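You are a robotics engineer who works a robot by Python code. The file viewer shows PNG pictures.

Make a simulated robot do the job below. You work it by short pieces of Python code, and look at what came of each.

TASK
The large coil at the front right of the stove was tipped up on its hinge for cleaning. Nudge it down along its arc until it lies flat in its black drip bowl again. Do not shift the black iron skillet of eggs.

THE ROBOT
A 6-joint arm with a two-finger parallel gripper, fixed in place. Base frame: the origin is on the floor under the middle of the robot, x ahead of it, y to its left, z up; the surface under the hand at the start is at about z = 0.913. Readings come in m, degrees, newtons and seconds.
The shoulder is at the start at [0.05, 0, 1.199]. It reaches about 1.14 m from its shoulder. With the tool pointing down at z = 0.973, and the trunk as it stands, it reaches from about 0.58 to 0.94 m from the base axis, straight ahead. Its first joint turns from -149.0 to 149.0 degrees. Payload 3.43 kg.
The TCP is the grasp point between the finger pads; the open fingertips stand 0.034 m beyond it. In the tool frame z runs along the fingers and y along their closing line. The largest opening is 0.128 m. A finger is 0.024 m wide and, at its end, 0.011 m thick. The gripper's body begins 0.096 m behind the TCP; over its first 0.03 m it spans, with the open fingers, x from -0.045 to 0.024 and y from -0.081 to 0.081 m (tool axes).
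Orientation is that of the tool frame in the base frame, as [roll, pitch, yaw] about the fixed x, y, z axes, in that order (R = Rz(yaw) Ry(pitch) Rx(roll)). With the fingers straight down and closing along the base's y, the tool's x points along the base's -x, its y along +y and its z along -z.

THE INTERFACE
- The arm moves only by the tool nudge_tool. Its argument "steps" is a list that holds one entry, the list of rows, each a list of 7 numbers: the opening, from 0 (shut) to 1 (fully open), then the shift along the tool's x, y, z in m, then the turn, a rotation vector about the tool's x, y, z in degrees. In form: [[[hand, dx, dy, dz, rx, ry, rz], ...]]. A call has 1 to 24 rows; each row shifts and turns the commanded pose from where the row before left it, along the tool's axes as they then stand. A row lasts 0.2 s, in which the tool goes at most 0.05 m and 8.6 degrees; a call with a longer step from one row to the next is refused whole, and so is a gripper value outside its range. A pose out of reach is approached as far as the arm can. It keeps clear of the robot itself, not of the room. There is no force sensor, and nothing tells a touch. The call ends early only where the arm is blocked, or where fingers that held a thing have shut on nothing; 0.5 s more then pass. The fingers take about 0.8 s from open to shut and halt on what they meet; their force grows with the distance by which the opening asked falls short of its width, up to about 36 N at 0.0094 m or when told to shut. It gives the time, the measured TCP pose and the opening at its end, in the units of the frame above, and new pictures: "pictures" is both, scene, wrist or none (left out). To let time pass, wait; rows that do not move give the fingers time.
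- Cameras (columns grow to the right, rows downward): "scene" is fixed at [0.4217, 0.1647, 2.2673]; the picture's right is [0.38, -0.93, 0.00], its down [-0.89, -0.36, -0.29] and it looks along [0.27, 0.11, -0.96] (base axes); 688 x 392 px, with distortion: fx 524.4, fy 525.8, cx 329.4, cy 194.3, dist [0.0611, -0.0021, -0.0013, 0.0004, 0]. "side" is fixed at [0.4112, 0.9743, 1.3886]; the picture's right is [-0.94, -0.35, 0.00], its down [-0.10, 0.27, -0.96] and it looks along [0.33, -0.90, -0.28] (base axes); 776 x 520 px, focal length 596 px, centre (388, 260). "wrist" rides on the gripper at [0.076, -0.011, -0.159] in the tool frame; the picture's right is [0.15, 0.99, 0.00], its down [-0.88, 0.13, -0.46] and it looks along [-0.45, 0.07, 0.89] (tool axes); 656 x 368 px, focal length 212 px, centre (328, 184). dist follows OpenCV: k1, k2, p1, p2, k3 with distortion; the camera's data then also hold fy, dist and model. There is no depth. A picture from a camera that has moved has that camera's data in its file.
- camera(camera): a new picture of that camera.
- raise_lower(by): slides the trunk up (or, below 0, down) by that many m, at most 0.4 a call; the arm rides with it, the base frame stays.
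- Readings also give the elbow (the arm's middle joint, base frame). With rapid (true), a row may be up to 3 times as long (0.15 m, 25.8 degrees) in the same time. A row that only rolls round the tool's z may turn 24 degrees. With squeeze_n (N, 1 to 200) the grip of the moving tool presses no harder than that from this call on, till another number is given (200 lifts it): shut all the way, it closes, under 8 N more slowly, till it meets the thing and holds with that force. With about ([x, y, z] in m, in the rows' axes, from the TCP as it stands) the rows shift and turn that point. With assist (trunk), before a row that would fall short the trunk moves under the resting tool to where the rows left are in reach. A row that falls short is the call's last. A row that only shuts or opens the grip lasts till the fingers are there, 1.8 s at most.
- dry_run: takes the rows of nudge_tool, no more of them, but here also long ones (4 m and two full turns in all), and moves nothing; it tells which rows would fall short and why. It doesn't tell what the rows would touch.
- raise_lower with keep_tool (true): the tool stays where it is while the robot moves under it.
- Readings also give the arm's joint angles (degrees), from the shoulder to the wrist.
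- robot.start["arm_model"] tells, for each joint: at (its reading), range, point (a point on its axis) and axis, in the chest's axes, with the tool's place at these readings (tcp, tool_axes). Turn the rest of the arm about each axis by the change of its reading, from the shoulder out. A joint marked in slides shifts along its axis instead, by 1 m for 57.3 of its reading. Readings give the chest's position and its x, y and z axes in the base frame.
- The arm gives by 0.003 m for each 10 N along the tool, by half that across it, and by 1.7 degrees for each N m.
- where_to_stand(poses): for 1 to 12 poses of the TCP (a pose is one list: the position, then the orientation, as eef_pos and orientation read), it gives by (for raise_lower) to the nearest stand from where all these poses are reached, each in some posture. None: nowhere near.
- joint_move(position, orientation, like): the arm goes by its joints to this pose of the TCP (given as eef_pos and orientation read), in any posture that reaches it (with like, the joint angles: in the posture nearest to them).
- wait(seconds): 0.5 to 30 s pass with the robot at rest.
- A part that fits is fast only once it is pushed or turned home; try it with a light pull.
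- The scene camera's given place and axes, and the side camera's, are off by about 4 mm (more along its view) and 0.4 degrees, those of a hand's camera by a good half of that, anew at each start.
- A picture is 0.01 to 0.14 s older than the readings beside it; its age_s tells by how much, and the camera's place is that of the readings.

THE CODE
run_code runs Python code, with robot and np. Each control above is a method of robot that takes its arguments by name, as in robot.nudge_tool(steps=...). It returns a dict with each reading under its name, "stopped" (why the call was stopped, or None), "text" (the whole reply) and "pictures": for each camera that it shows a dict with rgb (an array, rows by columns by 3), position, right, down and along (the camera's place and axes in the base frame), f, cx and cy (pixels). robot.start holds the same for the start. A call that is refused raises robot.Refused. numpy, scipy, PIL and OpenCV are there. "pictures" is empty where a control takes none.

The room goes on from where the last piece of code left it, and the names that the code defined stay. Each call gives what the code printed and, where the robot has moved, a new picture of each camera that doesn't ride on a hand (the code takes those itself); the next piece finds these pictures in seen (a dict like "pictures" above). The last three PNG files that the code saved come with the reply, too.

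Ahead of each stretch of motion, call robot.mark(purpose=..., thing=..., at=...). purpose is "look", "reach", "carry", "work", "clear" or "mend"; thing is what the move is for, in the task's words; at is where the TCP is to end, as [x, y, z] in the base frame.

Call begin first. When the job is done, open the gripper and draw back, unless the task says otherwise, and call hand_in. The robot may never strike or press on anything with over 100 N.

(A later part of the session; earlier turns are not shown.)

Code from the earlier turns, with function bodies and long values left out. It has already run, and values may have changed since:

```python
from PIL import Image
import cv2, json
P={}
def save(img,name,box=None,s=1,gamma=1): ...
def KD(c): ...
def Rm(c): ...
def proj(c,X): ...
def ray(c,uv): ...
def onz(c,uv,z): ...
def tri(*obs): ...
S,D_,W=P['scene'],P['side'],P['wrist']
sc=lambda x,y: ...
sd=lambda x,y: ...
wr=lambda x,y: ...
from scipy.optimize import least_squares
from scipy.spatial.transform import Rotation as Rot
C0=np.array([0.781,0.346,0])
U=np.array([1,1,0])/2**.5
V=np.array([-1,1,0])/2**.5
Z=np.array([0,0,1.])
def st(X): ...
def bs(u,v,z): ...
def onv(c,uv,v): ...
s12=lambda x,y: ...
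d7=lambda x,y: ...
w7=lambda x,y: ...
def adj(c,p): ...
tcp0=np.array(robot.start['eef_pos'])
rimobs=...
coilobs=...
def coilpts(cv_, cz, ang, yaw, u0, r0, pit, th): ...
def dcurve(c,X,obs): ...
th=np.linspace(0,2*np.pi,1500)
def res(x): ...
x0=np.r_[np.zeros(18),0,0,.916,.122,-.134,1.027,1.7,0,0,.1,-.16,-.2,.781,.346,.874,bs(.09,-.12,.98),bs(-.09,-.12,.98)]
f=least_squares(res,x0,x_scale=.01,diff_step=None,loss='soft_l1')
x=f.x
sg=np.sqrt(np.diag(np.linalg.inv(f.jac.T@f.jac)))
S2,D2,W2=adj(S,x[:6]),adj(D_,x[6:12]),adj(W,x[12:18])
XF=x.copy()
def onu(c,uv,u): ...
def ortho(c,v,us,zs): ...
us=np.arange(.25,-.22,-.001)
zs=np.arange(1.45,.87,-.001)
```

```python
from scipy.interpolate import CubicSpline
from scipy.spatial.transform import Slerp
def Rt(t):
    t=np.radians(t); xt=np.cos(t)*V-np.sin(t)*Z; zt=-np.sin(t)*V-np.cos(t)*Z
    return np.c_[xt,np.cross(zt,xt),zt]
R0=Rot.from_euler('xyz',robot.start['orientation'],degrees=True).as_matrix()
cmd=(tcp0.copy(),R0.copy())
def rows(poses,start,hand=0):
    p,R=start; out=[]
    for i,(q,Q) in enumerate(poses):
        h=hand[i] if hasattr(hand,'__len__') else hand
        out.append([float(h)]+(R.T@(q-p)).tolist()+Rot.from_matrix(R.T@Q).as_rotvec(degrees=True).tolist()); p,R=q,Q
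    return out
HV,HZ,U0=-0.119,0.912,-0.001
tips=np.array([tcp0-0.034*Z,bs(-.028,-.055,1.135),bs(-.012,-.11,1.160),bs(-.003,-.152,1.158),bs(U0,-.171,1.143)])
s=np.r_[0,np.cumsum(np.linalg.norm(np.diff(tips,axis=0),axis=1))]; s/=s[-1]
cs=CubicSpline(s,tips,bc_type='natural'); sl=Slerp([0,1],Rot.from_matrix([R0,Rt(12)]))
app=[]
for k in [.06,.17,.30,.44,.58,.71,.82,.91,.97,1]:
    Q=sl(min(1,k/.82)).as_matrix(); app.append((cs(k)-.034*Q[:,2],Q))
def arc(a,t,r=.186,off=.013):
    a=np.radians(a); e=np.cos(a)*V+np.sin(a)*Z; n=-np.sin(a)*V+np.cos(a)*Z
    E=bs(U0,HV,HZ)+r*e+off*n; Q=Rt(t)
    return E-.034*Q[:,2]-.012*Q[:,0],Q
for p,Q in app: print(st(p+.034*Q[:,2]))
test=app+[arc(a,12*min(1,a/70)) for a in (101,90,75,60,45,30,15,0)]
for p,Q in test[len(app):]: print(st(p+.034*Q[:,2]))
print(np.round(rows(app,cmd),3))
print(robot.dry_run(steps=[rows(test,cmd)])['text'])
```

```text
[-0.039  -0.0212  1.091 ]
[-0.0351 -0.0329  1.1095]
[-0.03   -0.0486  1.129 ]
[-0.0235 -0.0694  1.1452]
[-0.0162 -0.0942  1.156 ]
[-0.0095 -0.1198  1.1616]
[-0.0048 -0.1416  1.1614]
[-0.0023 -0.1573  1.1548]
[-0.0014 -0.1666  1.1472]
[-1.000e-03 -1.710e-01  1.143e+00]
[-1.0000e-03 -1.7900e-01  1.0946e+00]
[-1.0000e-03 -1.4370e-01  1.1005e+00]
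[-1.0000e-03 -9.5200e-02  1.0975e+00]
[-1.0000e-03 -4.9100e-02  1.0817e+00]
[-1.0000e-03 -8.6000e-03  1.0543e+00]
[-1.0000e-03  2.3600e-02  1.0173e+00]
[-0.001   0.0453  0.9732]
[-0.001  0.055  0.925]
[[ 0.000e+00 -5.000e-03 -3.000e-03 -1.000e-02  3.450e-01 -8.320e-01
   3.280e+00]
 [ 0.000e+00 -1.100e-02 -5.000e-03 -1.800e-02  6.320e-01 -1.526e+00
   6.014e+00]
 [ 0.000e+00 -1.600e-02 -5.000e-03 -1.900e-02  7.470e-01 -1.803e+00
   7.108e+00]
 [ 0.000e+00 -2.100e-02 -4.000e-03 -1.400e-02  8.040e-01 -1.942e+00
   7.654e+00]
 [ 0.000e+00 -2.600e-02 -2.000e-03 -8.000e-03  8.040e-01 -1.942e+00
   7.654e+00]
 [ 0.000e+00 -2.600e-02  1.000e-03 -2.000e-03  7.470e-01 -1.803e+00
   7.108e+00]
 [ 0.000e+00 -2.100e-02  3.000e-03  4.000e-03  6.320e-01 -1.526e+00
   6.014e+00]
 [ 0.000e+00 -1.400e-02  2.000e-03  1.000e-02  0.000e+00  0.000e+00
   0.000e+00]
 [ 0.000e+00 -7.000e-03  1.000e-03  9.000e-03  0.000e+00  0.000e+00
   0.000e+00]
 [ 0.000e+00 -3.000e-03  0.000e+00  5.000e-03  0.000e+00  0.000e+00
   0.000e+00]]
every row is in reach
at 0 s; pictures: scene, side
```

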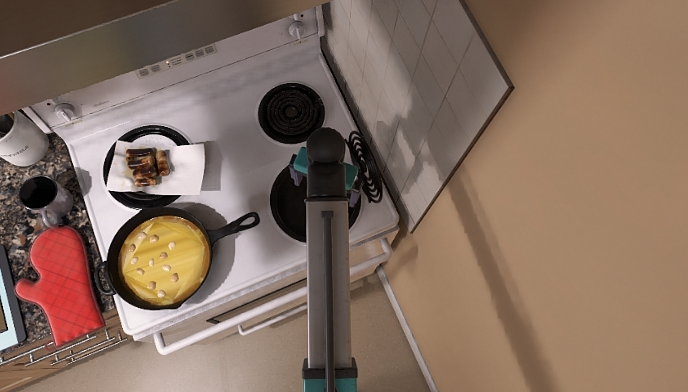

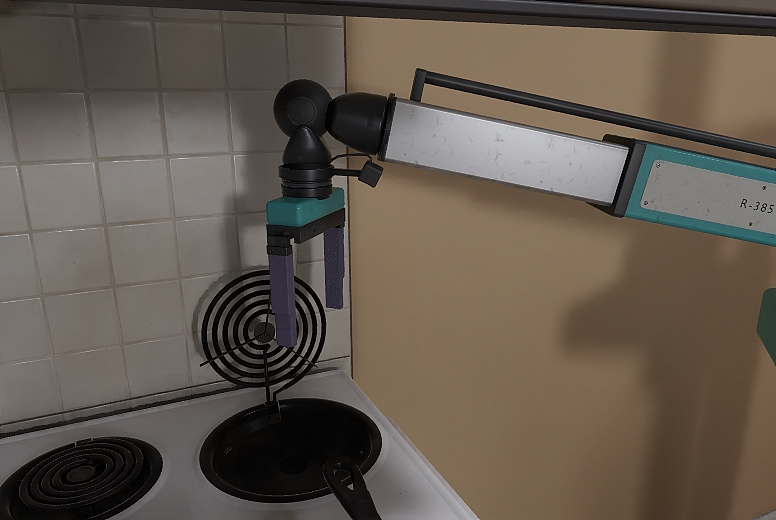

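```python
robot.mark(purpose="reach",thing="large coil at the front right of the stove",at=arc(101,12)[0].tolist())
r=robot.nudge_tool(steps=[rows(app,cmd)],pictures='both'); cmd=app[-1]
print(r['text'],cmd[0])
def show(ang=None):
    global Wn,Dn,Sn
    Wn=robot.camera(camera='wrist')['pictures']['wrist']; Dn=robot.camera(camera='side')['pictures']['side']; Sn=robot.camera(camera='scene')['pictures']['scene']
    for c,p,n,box,s in((Sn,XF[:6],'a.png',(230,90,430,270),5),(Dn,XF[6:12],'b.png',(170,220,410,520),3.5),(Wn,np.zeros(6),'c.png',(100,0,556,300),2.5)):
        save(c['rgb'],n,box,s,.65)
        if ang is not None:
            im=np.array(Image.open(n)); a=np.radians(ang)
            X=coilpts(HV+.118*np.cos(a)-.010*np.sin(a),HZ+.118*np.sin(a)+.010*np.cos(a),a,0,U0,.0998,.0148,np.linspace(0,2*np.pi,40))
            for q in (proj(adj(c,p),X)-box[:2])*s: cv2.circle(im,(int(q[0]),int(q[1])),2,(0,255,0),-1)
            Image.fromarray(im).save(n)
show(94.5)
```

```text
clock: 2.4
eef_pos: [0.897, 0.2278, 1.176]
orientation: [-180.0, 12.0, 134.9]
finger_gap: 0.0
joint angles: [-18.0, 104.3, 0.0, 20.7, -10.8, -98.7, 61.0]
elbow: [0.7676, 0.2339, 1.3942]
joints allow a turn about the tool's z of: [110.0, -230.0]
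trunk travel left (down, up): [-0.674, 0.036]
chest position: [0.0006, 0.0004, 1.1993]
chest axes: [[1.0, 0.0, -0.0001], [0.0, 1.0, -0.0001], [0.0001, 0.0001, 1.0]] [0.89620962 0.22937617 1.17625702]
at 2 s; pictures: scene, side, a.png, b.png, c.png
```

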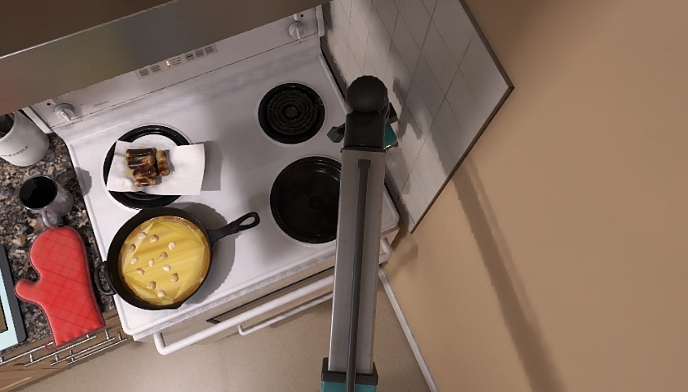

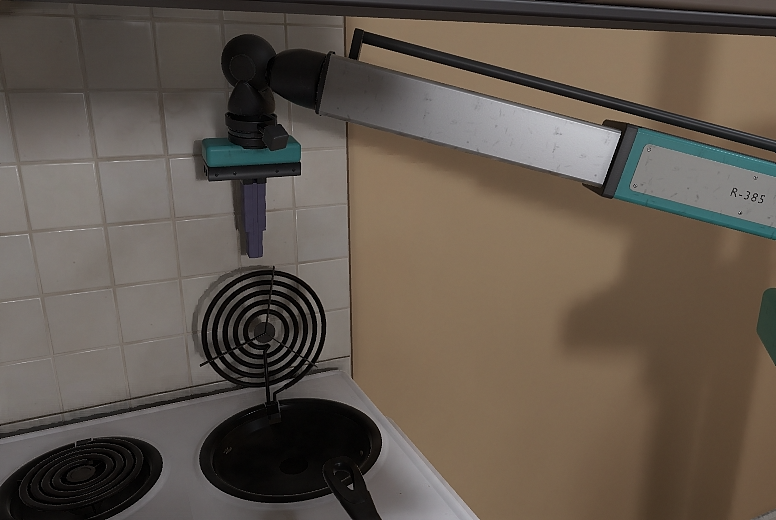

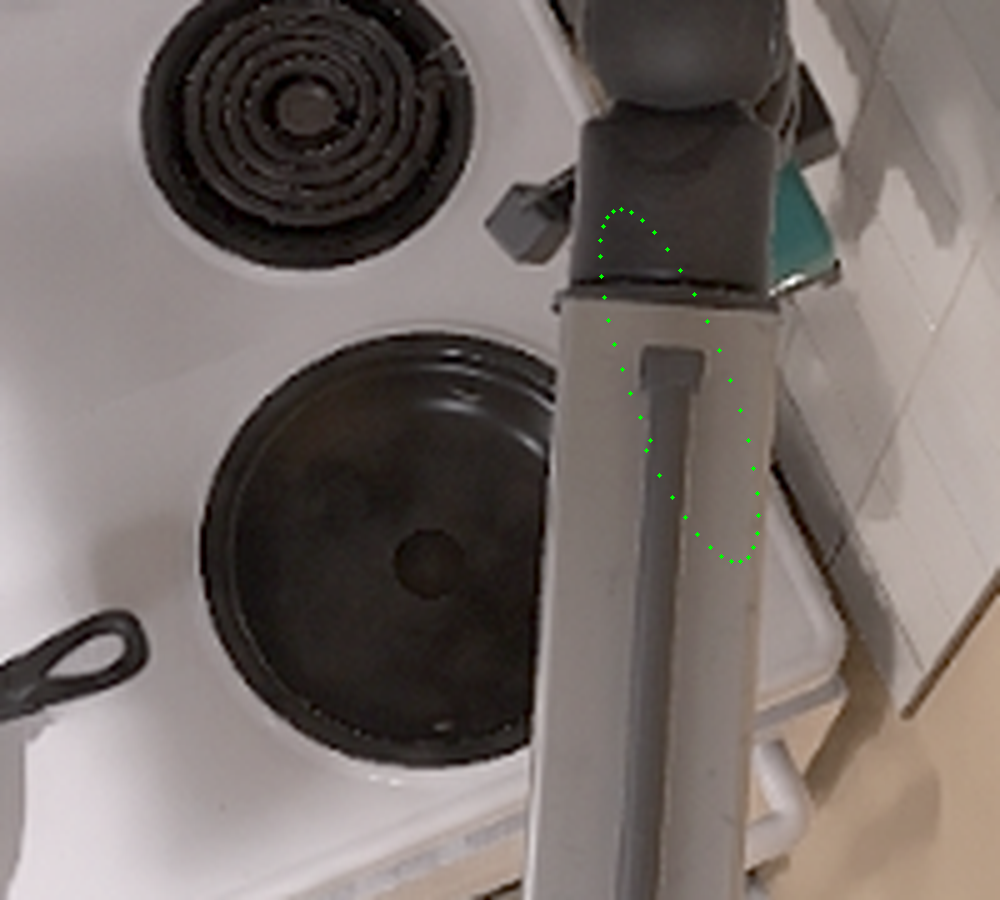

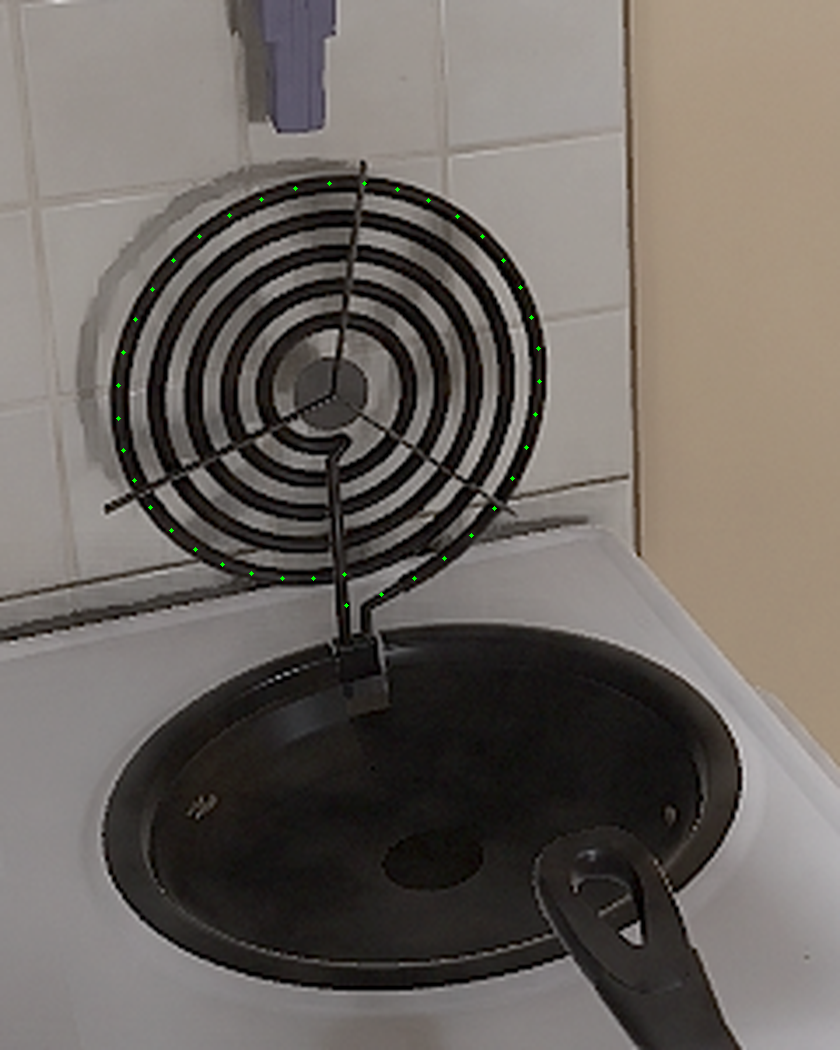

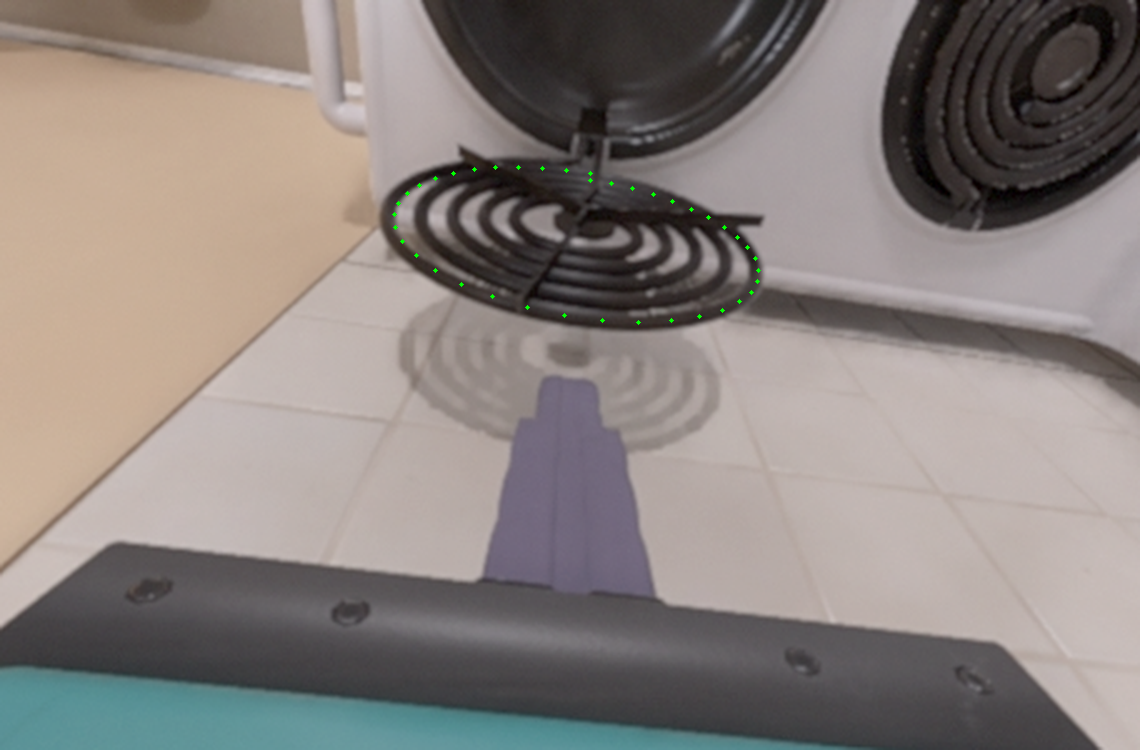

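```python
end=arc(101,12)
ps=[(cmd[0]+k*(end[0]-cmd[0]),end[1]) for k in(.2,.5,.8,1)]
r=robot.nudge_tool(steps=[rows(ps,cmd)]); cmd=ps[-1]; print(r['stopped'],r['eef_pos'],cmd[0])
if not r['stopped']:
    tilt=lambda a:12*np.clip(a/80,0,1)
    robot.mark(purpose="work",thing="large coil at the front right of the stove",at=arc(0,0)[0].tolist())
    ps=[arc(a,tilt(a)) for a in [99,97,95,93,91,88.5,86,83,80,77,74,71,68,65,62,59,56,53,50]]
    r=robot.nudge_tool(steps=[rows(ps,cmd)]); cmd=ps[-1]; print(r['text'],cmd[0])
show(50)
```

```text
None [0.9033, 0.2232, 1.1273] [0.90185897 0.22372681 1.1278541 ]
clock: 7.9
eef_pos: [0.7932, 0.3336, 1.0972]
orientation: [179.9, 7.7, 134.8]
finger_gap: 0.0
joint angles: [-26.3, 100.0, 0.0, 16.9, -7.4, -97.3, 70.4]
elbow: [0.6831, 0.3124, 1.3243]
joints allow a turn about the tool's z of: [100.0, -240.0]
trunk travel left (down, up): [-0.674, 0.036]
chest position: [0.0005, 0.0004, 1.1993]
chest axes: [[1.0, 0.0, 0.0], [0.0, 1.0, -0.0001], [0.0, 0.0001, 1.0]] [0.79221438 0.33337141 1.09811594]
at 8 s; pictures: scene, side, a.png, b.png, c.png
```

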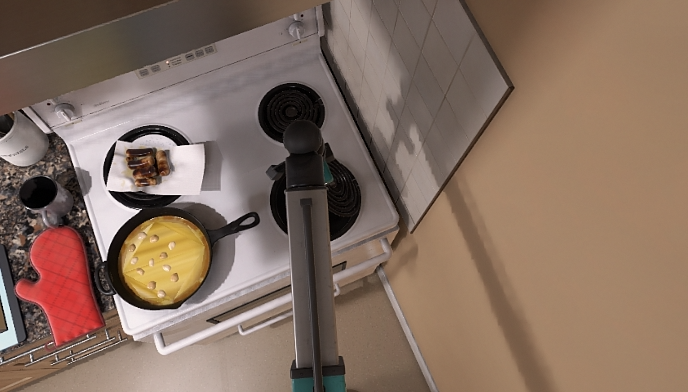

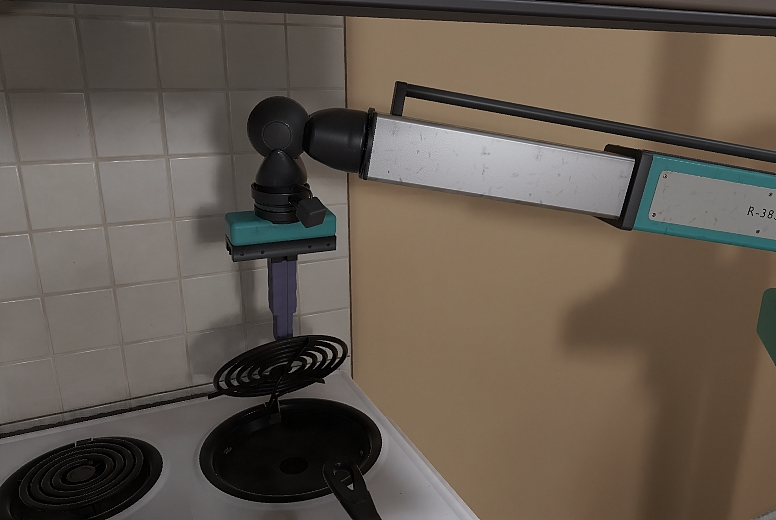

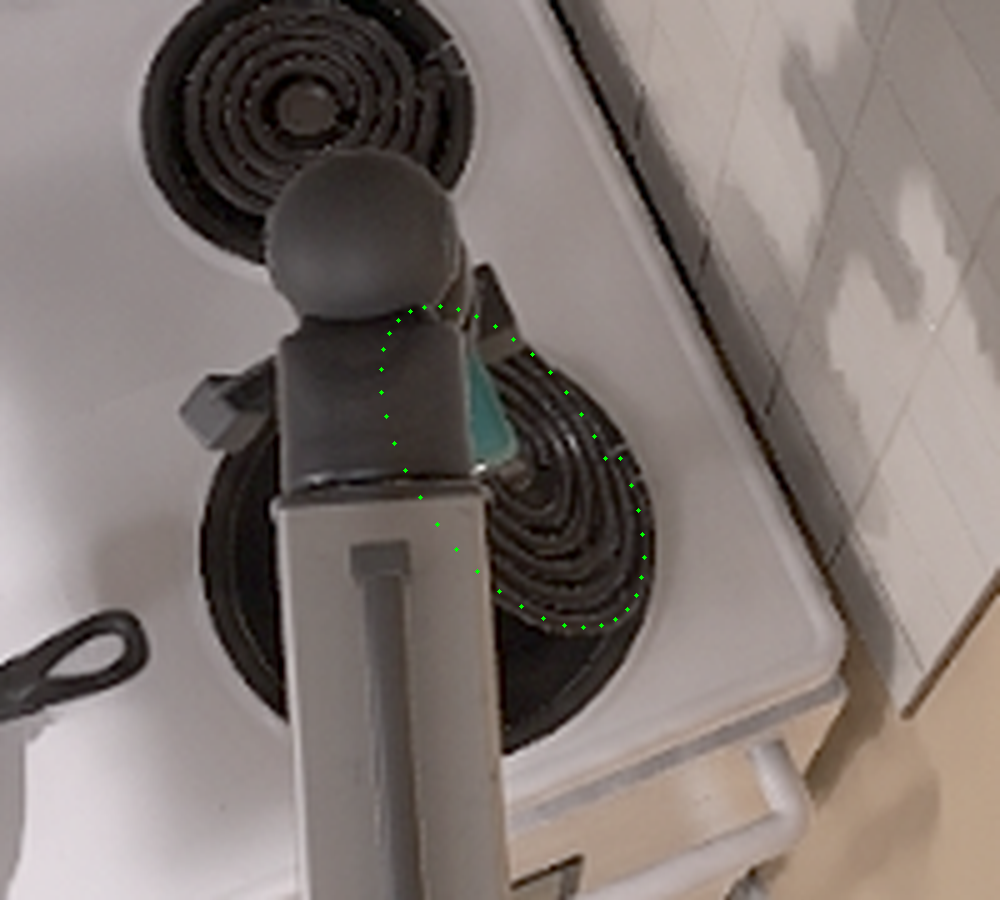

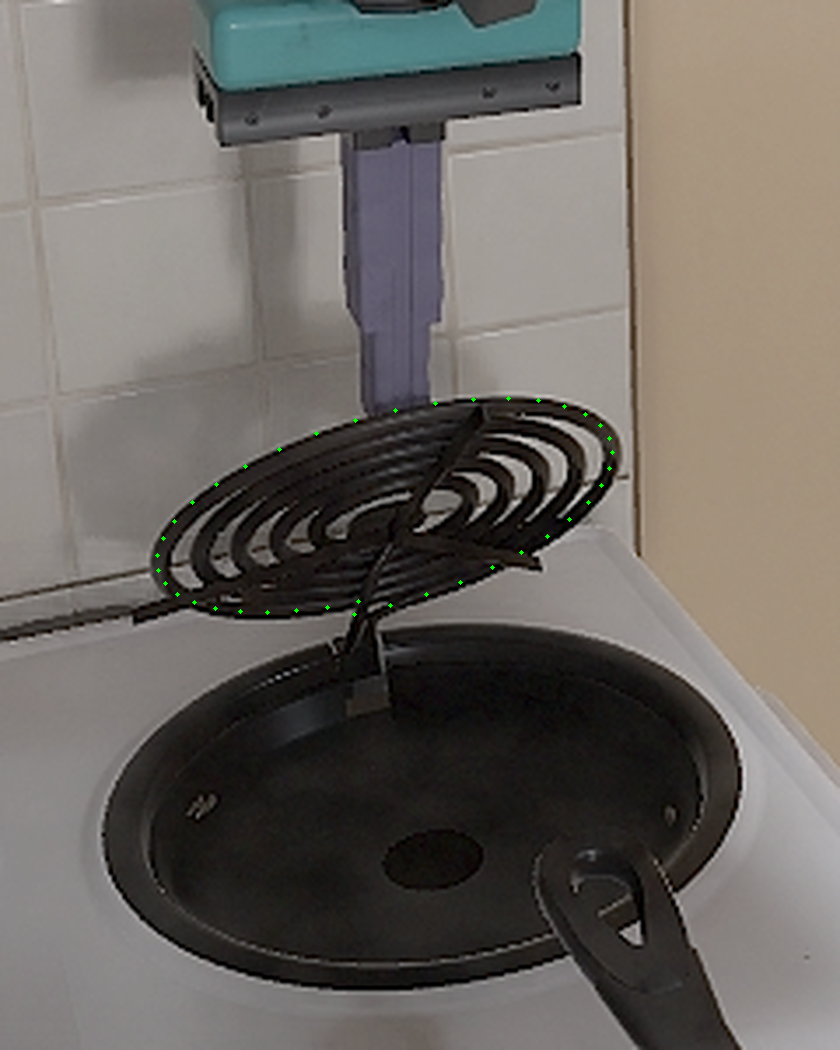

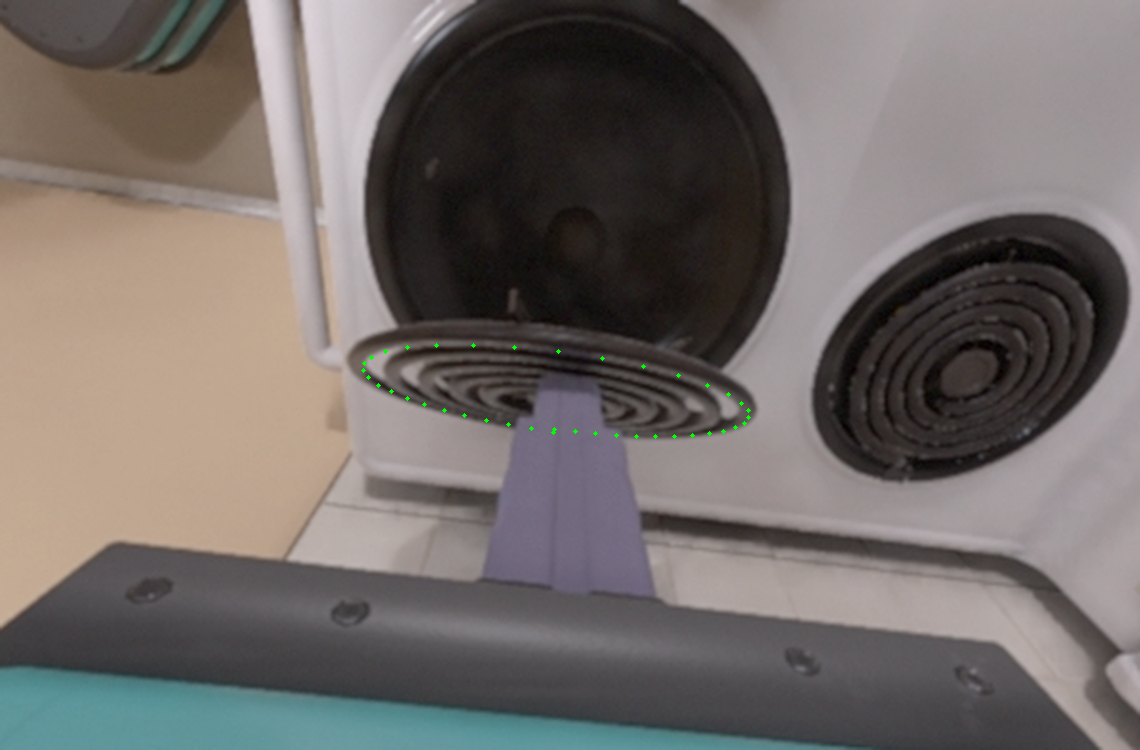

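```python
robot.mark(purpose="work",thing="large coil at the front right of the stove",at=arc(0,0)[0].tolist())
ps=[arc(a,tilt(a)) for a in [48,45,42,39,36,33,30,27,24,21,18,15,12,9.5,7,5,3.3,2,.9,0]]
r=robot.nudge_tool(steps=[rows(ps,cmd)]); cmd=ps[-1]; print(r['text'],cmd[0])
show(0)
```

```text
clock: 12.1
eef_pos: [0.7434, 0.3835, 0.962]
orientation: [179.9, -0.4, 134.8]
finger_gap: 0.0
joint angles: [-28.9, 90.6, 0.0, 15.6, 0.3, -90.7, 74.1]
elbow: [0.6529, 0.3337, 1.2085]
joints allow a turn about the tool's z of: [90.0, -240.0]
trunk travel left (down, up): [-0.674, 0.036]
chest position: [-0.0001, 0.0001, 1.1994]
chest axes: [[1.0, 0.0, 0.0005], [0.0, 1.0, 0.0001], [-0.0005, -0.0001, 1.0]] [0.74140202 0.38418377 0.959     ]
at 12 s; pictures: scene, side, a.png, b.png, c.png
```

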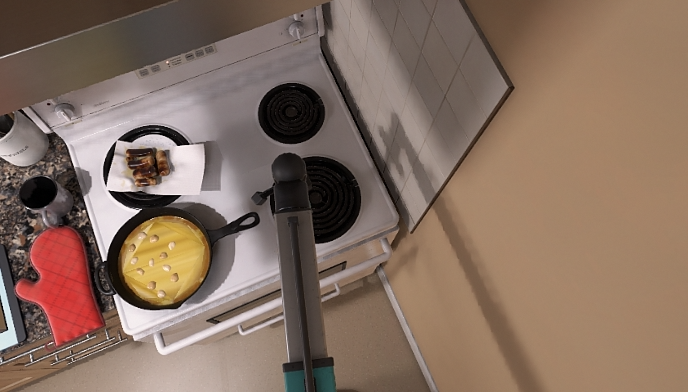

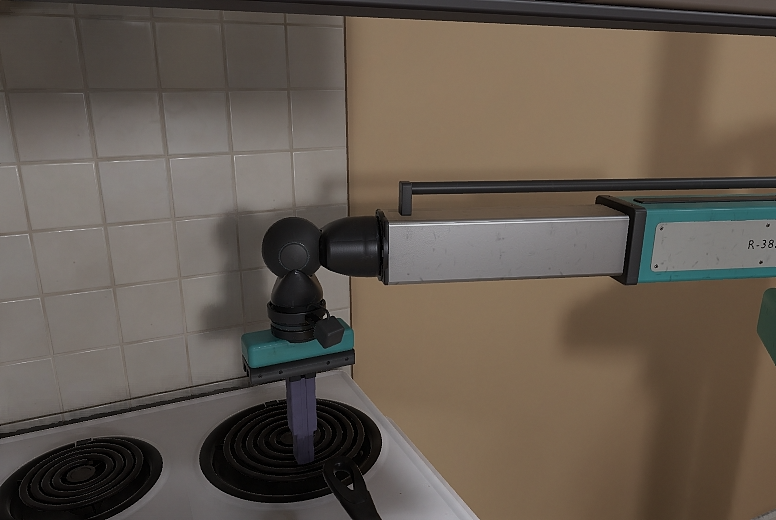

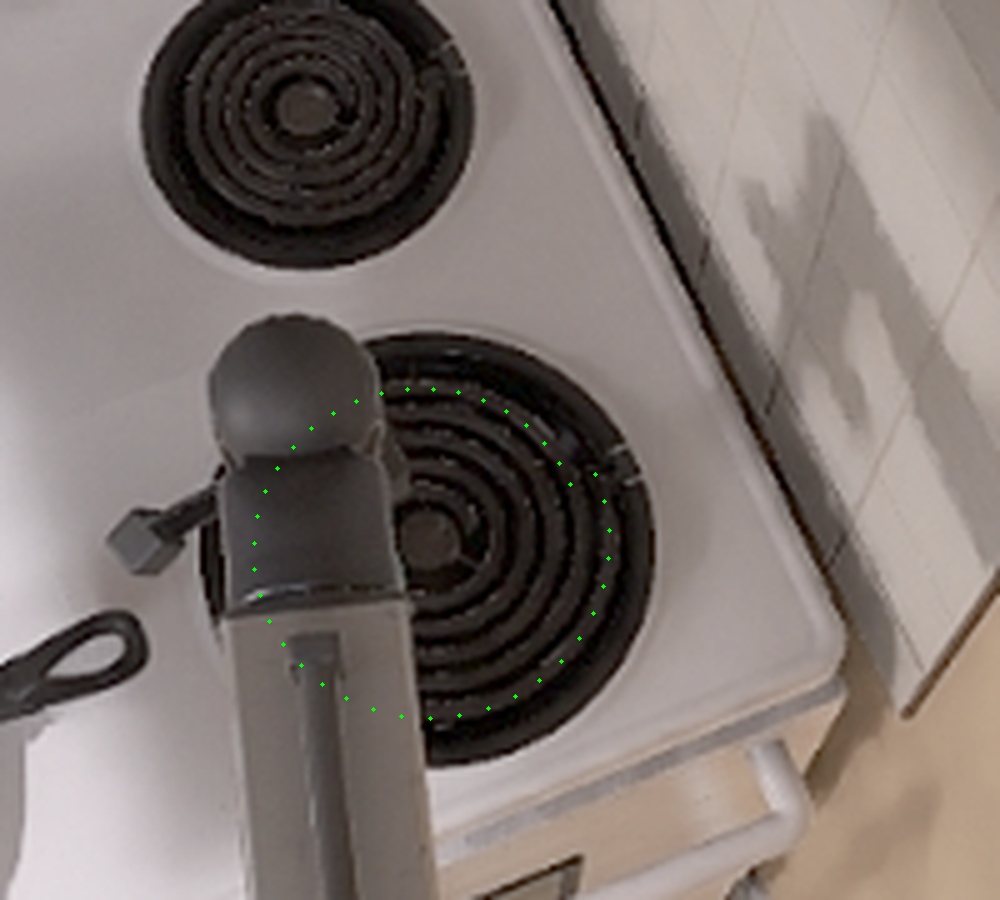

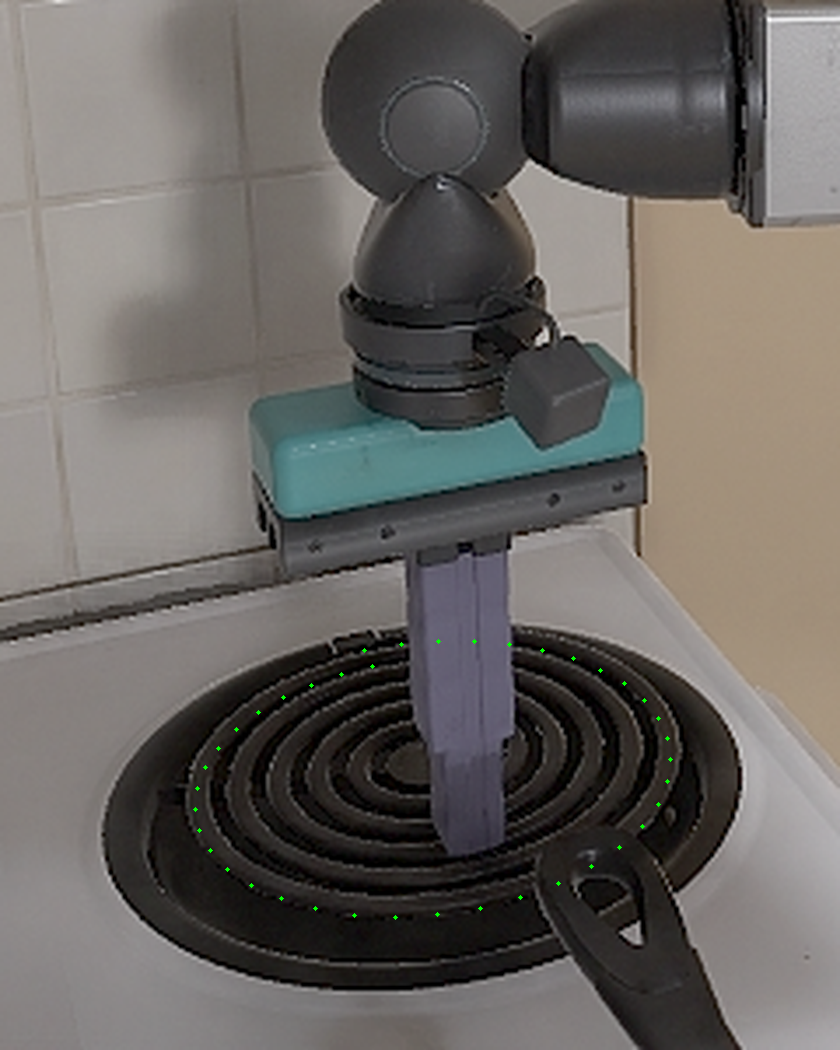

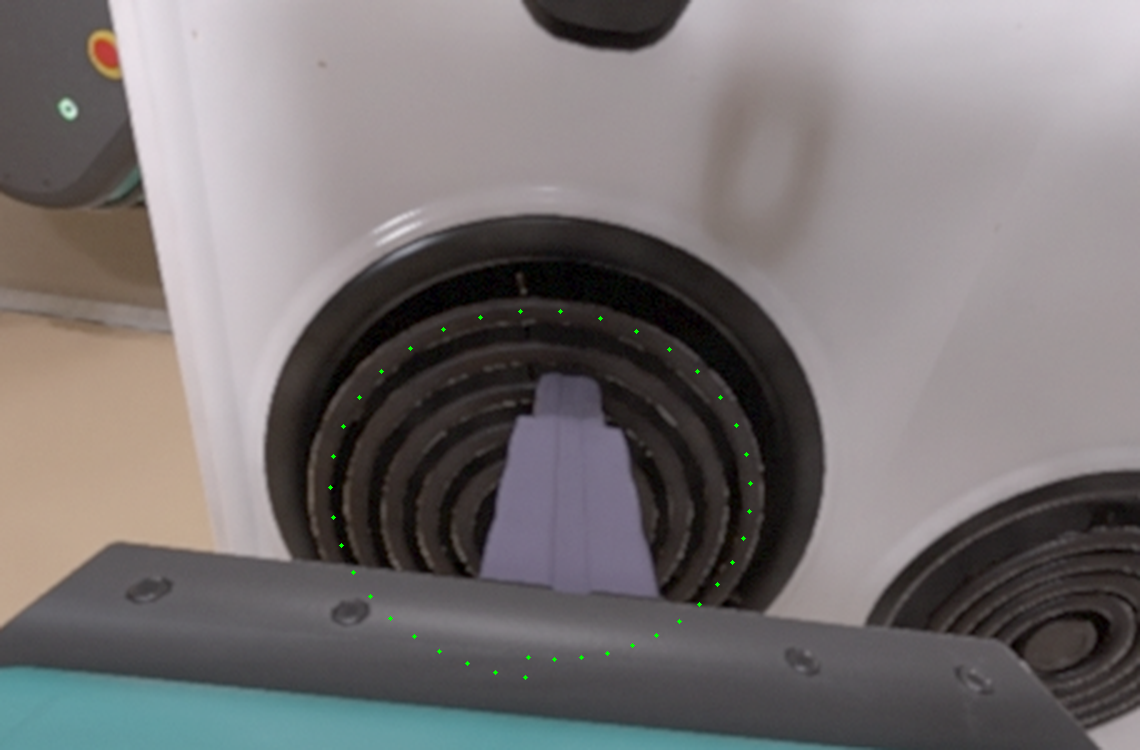

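```python
Dc,Sc=adj(Dn,XF[6:12]),adj(Sn,XF[:6])
def top(c,z,cu=0,cv_=0,h=.135,st_=.0005,g=.5):
    vv,uu=np.meshgrid(np.arange(cv_+h,cv_-h,-st_),np.arange(cu+h,cu-h,-st_)); X=C0+uu[...,None]*U+vv[...,None]*V+z*Z
    q=proj(c,X.reshape(-1,3)).reshape(*uu.shape,2).astype(np.float32)-.5
    im=cv2.remap(c['rgb'],q[...,0],q[...,1],cv2.INTER_CUBIC)
    im=(255*np.clip(im/130.,0,1)**.7).astype(np.uint8)
    n=im.shape[0]//2; im[n,::4]=(0,255,0); im[::4,n]=(0,255,0)
    for k in range(-6,7): im[n-4:n+4,n+40*k]=(255,0,0); im[n+40*k,n-4:n+4]=(255,0,0)
    return im[:540,:540]
Image.fromarray(np.hstack([top(c,.928) for c in(Sc,Dc,Wn)])).save('a.png')
sm=st([0.9904,0.5042,0.924]); print(sm)
Image.fromarray(np.hstack([top(c,.928,sm[0],sm[1]) for c in(Sc,Dc,Wn)])).save('b.png')
save(Dn['rgb'],'c.png',(0,380,400,520),4,.5)
```

```text
[ 0.2599 -0.0362  0.924 ]
at 12 s; pictures: a.png, b.png, c.png
```

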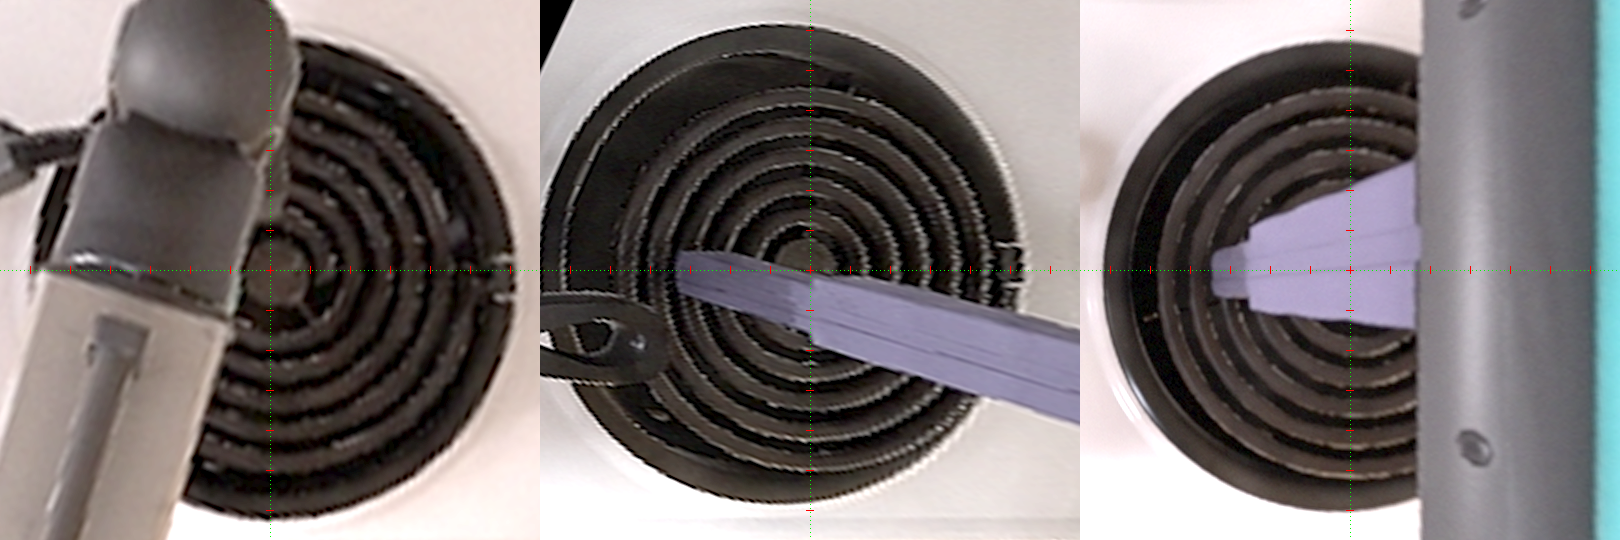

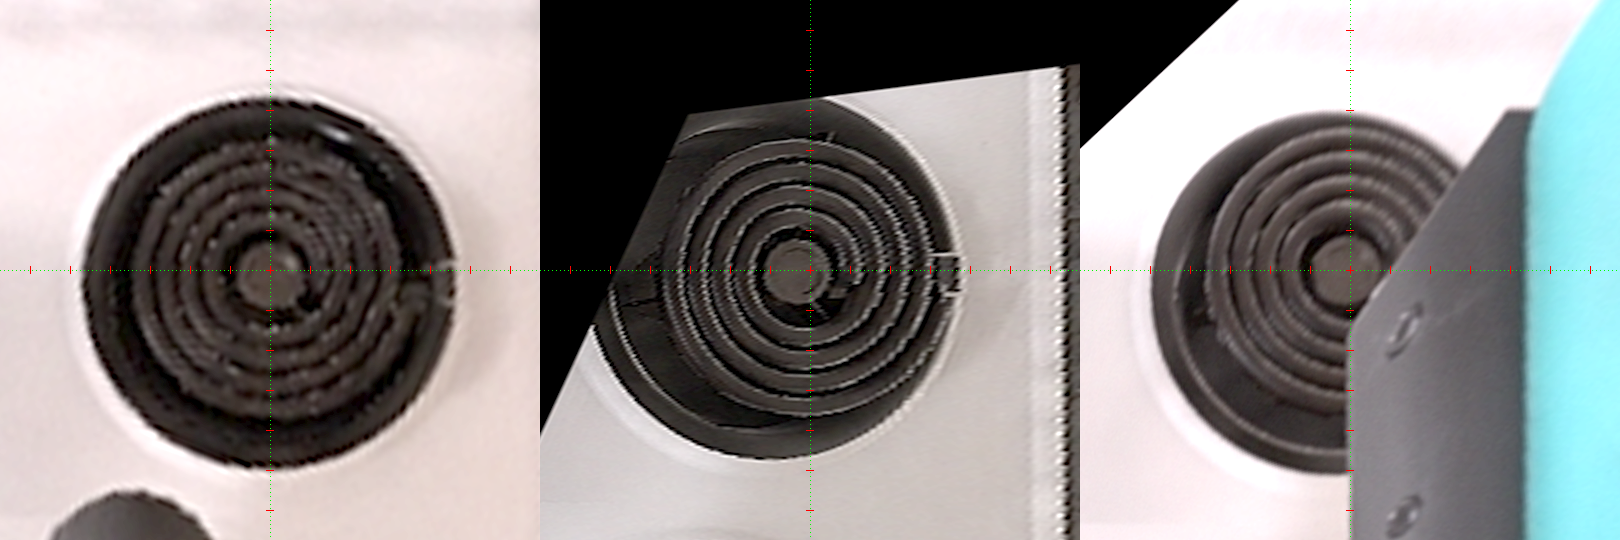

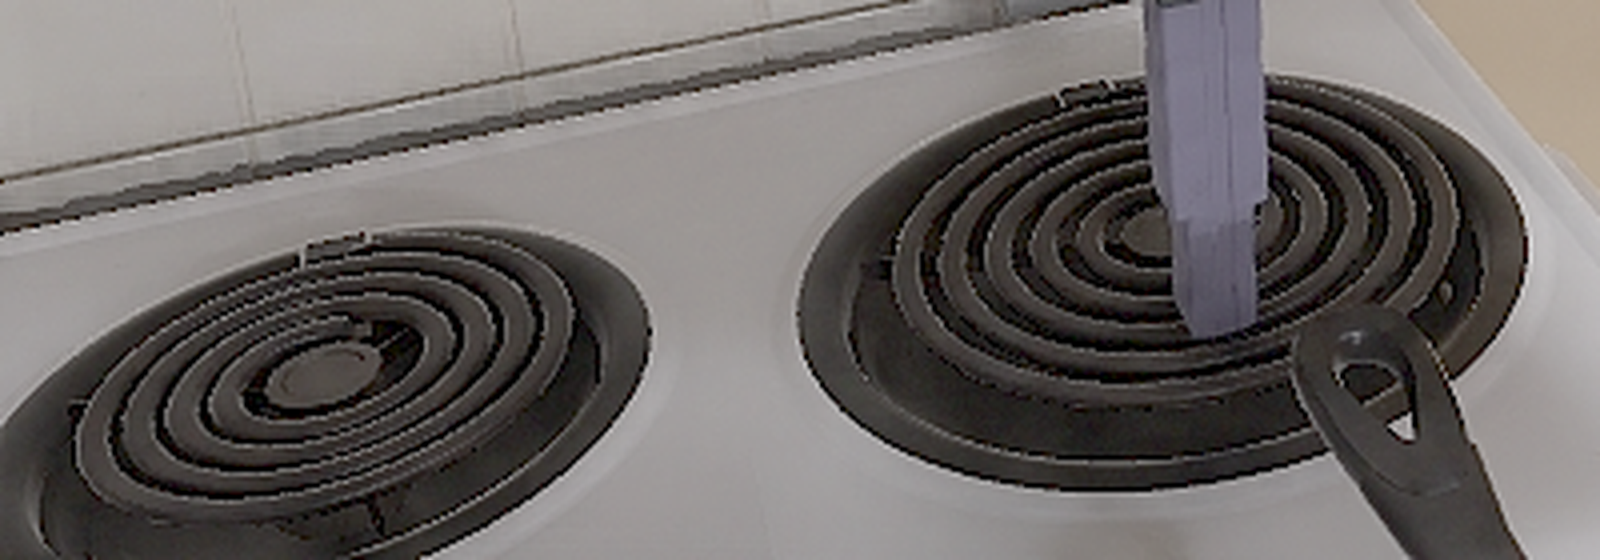

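```python
p0,Q=cmd; dest=p0+0.16*Z-0.07*U-0.03*V
robot.mark(purpose="clear",thing="large coil at the front right of the stove",at=dest.tolist())
ks=[.05,.16,.32,.5,.67,.82,.94,1]
ps=[(p0+0.16*k*Z+k*k*(-0.07*U-0.03*V),Q) for k in ks]
r=robot.nudge_tool(steps=[rows(ps,cmd,[0,0,.3,.6,1,1,1,1])]); cmd=ps[-1]; print(r['text'],cmd[0])
show(0)
Dc,Sc=adj(Dn,XF[6:12]),adj(Sn,XF[:6])
Image.fromarray(np.hstack([top(c,.928) for c in(Sc,Dc,Wn)])).save('a.png')
Image.fromarray(np.hstack([P['scene']['rgb'][110:330,70:280],Sn['rgb'][110:330,70:280]])).resize((1260,660),Image.LANCZOS).save('c.png')
```

```text
clock: 14.1
eef_pos: [0.7146, 0.3133, 1.1179]
orientation: [179.9, -0.4, 134.8]
finger_gap: 0.1278
joint angles: [-25.1, 102.7, 0.0, 13.4, 0.4, -102.7, 70.4]
elbow: [0.6273, 0.2716, 1.3439]
joints allow a turn about the tool's z of: [100.0, -240.0]
trunk travel left (down, up): [-0.674, 0.036]
chest position: [0.0003, 0.0003, 1.1993]
chest axes: [[1.0, 0.0, 0.0002], [0.0, 1.0, 0.0], [-0.0002, 0.0, 1.0]] [0.71311775 0.31347309 1.119     ]
at 14 s; pictures: scene, side, b.png, a.png, c.png
```

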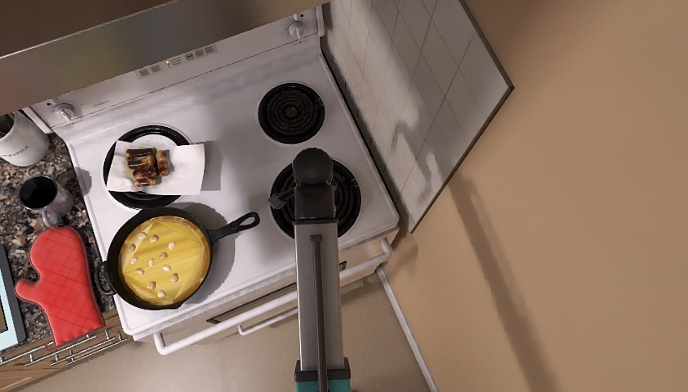

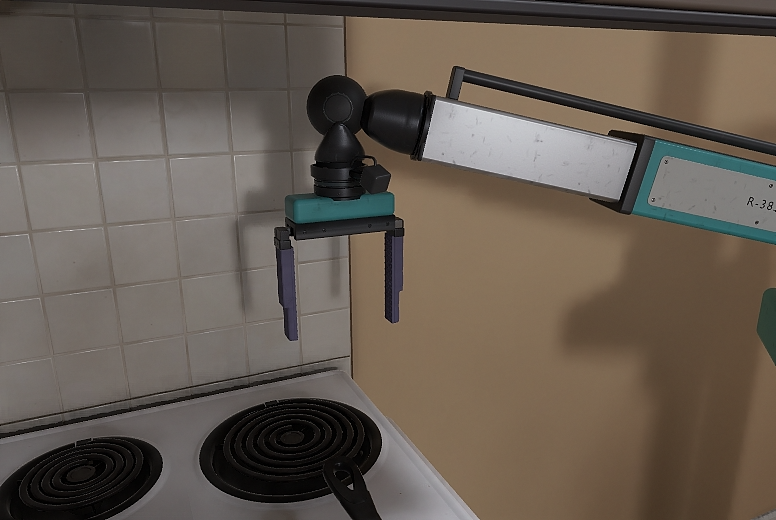

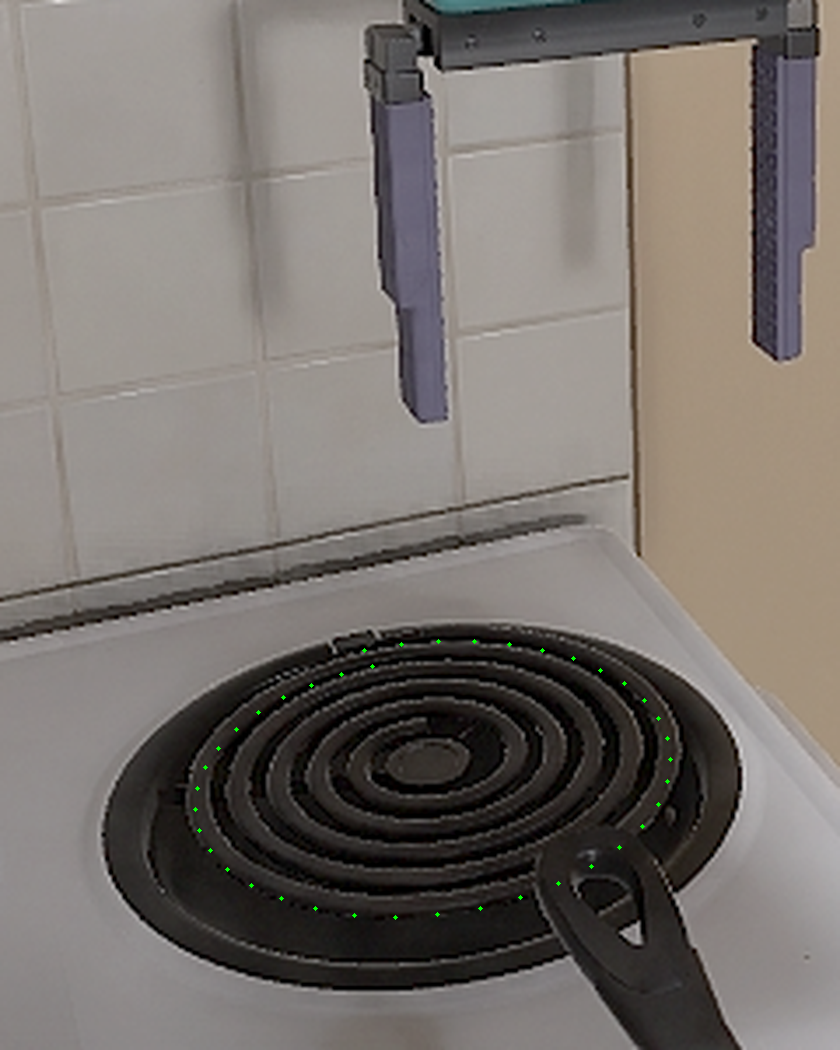

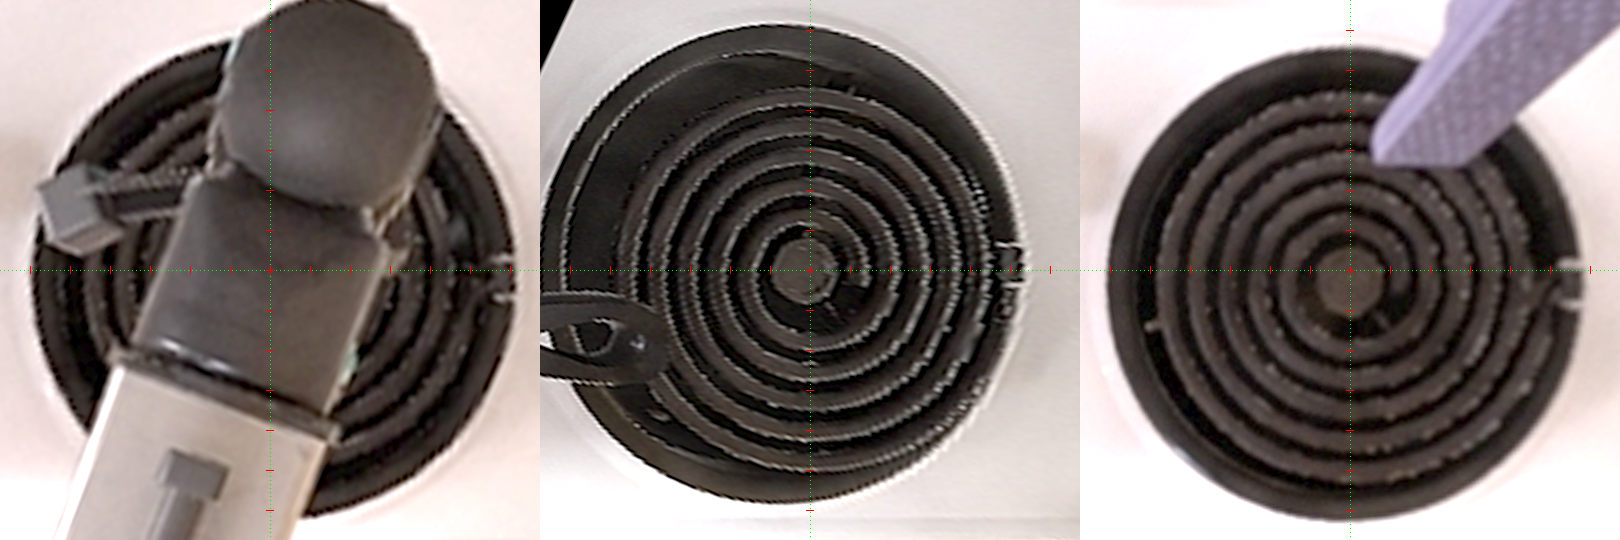

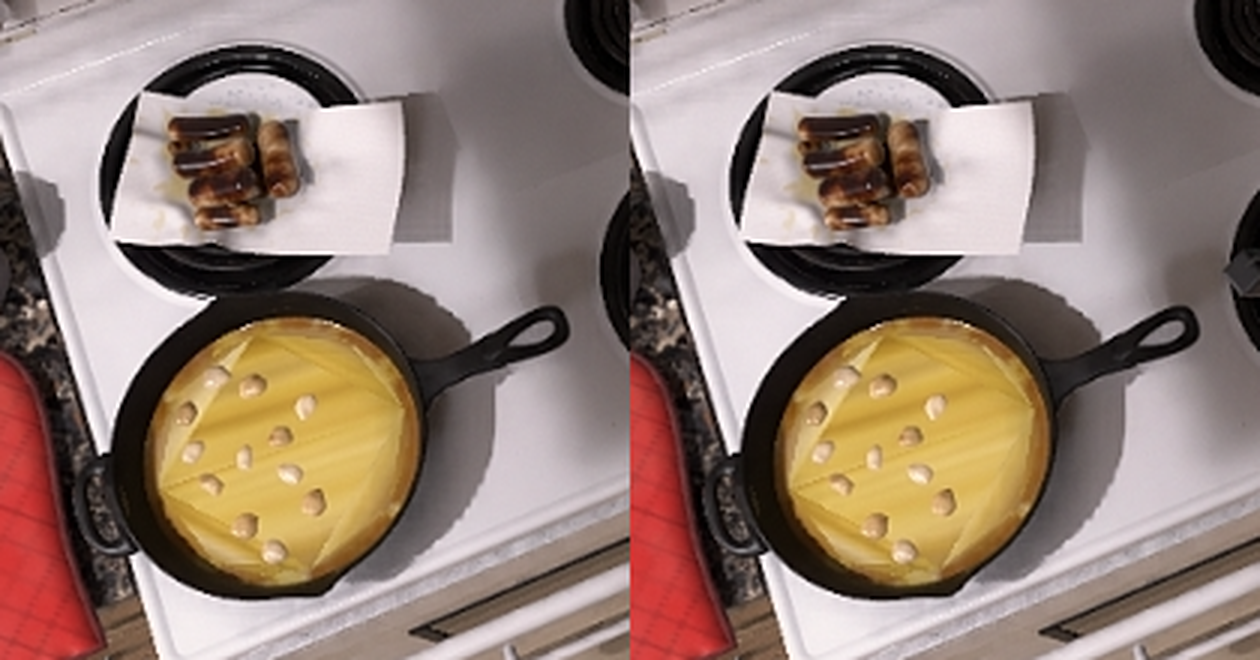

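Request:
hand_in()

```text
Handed in.
```

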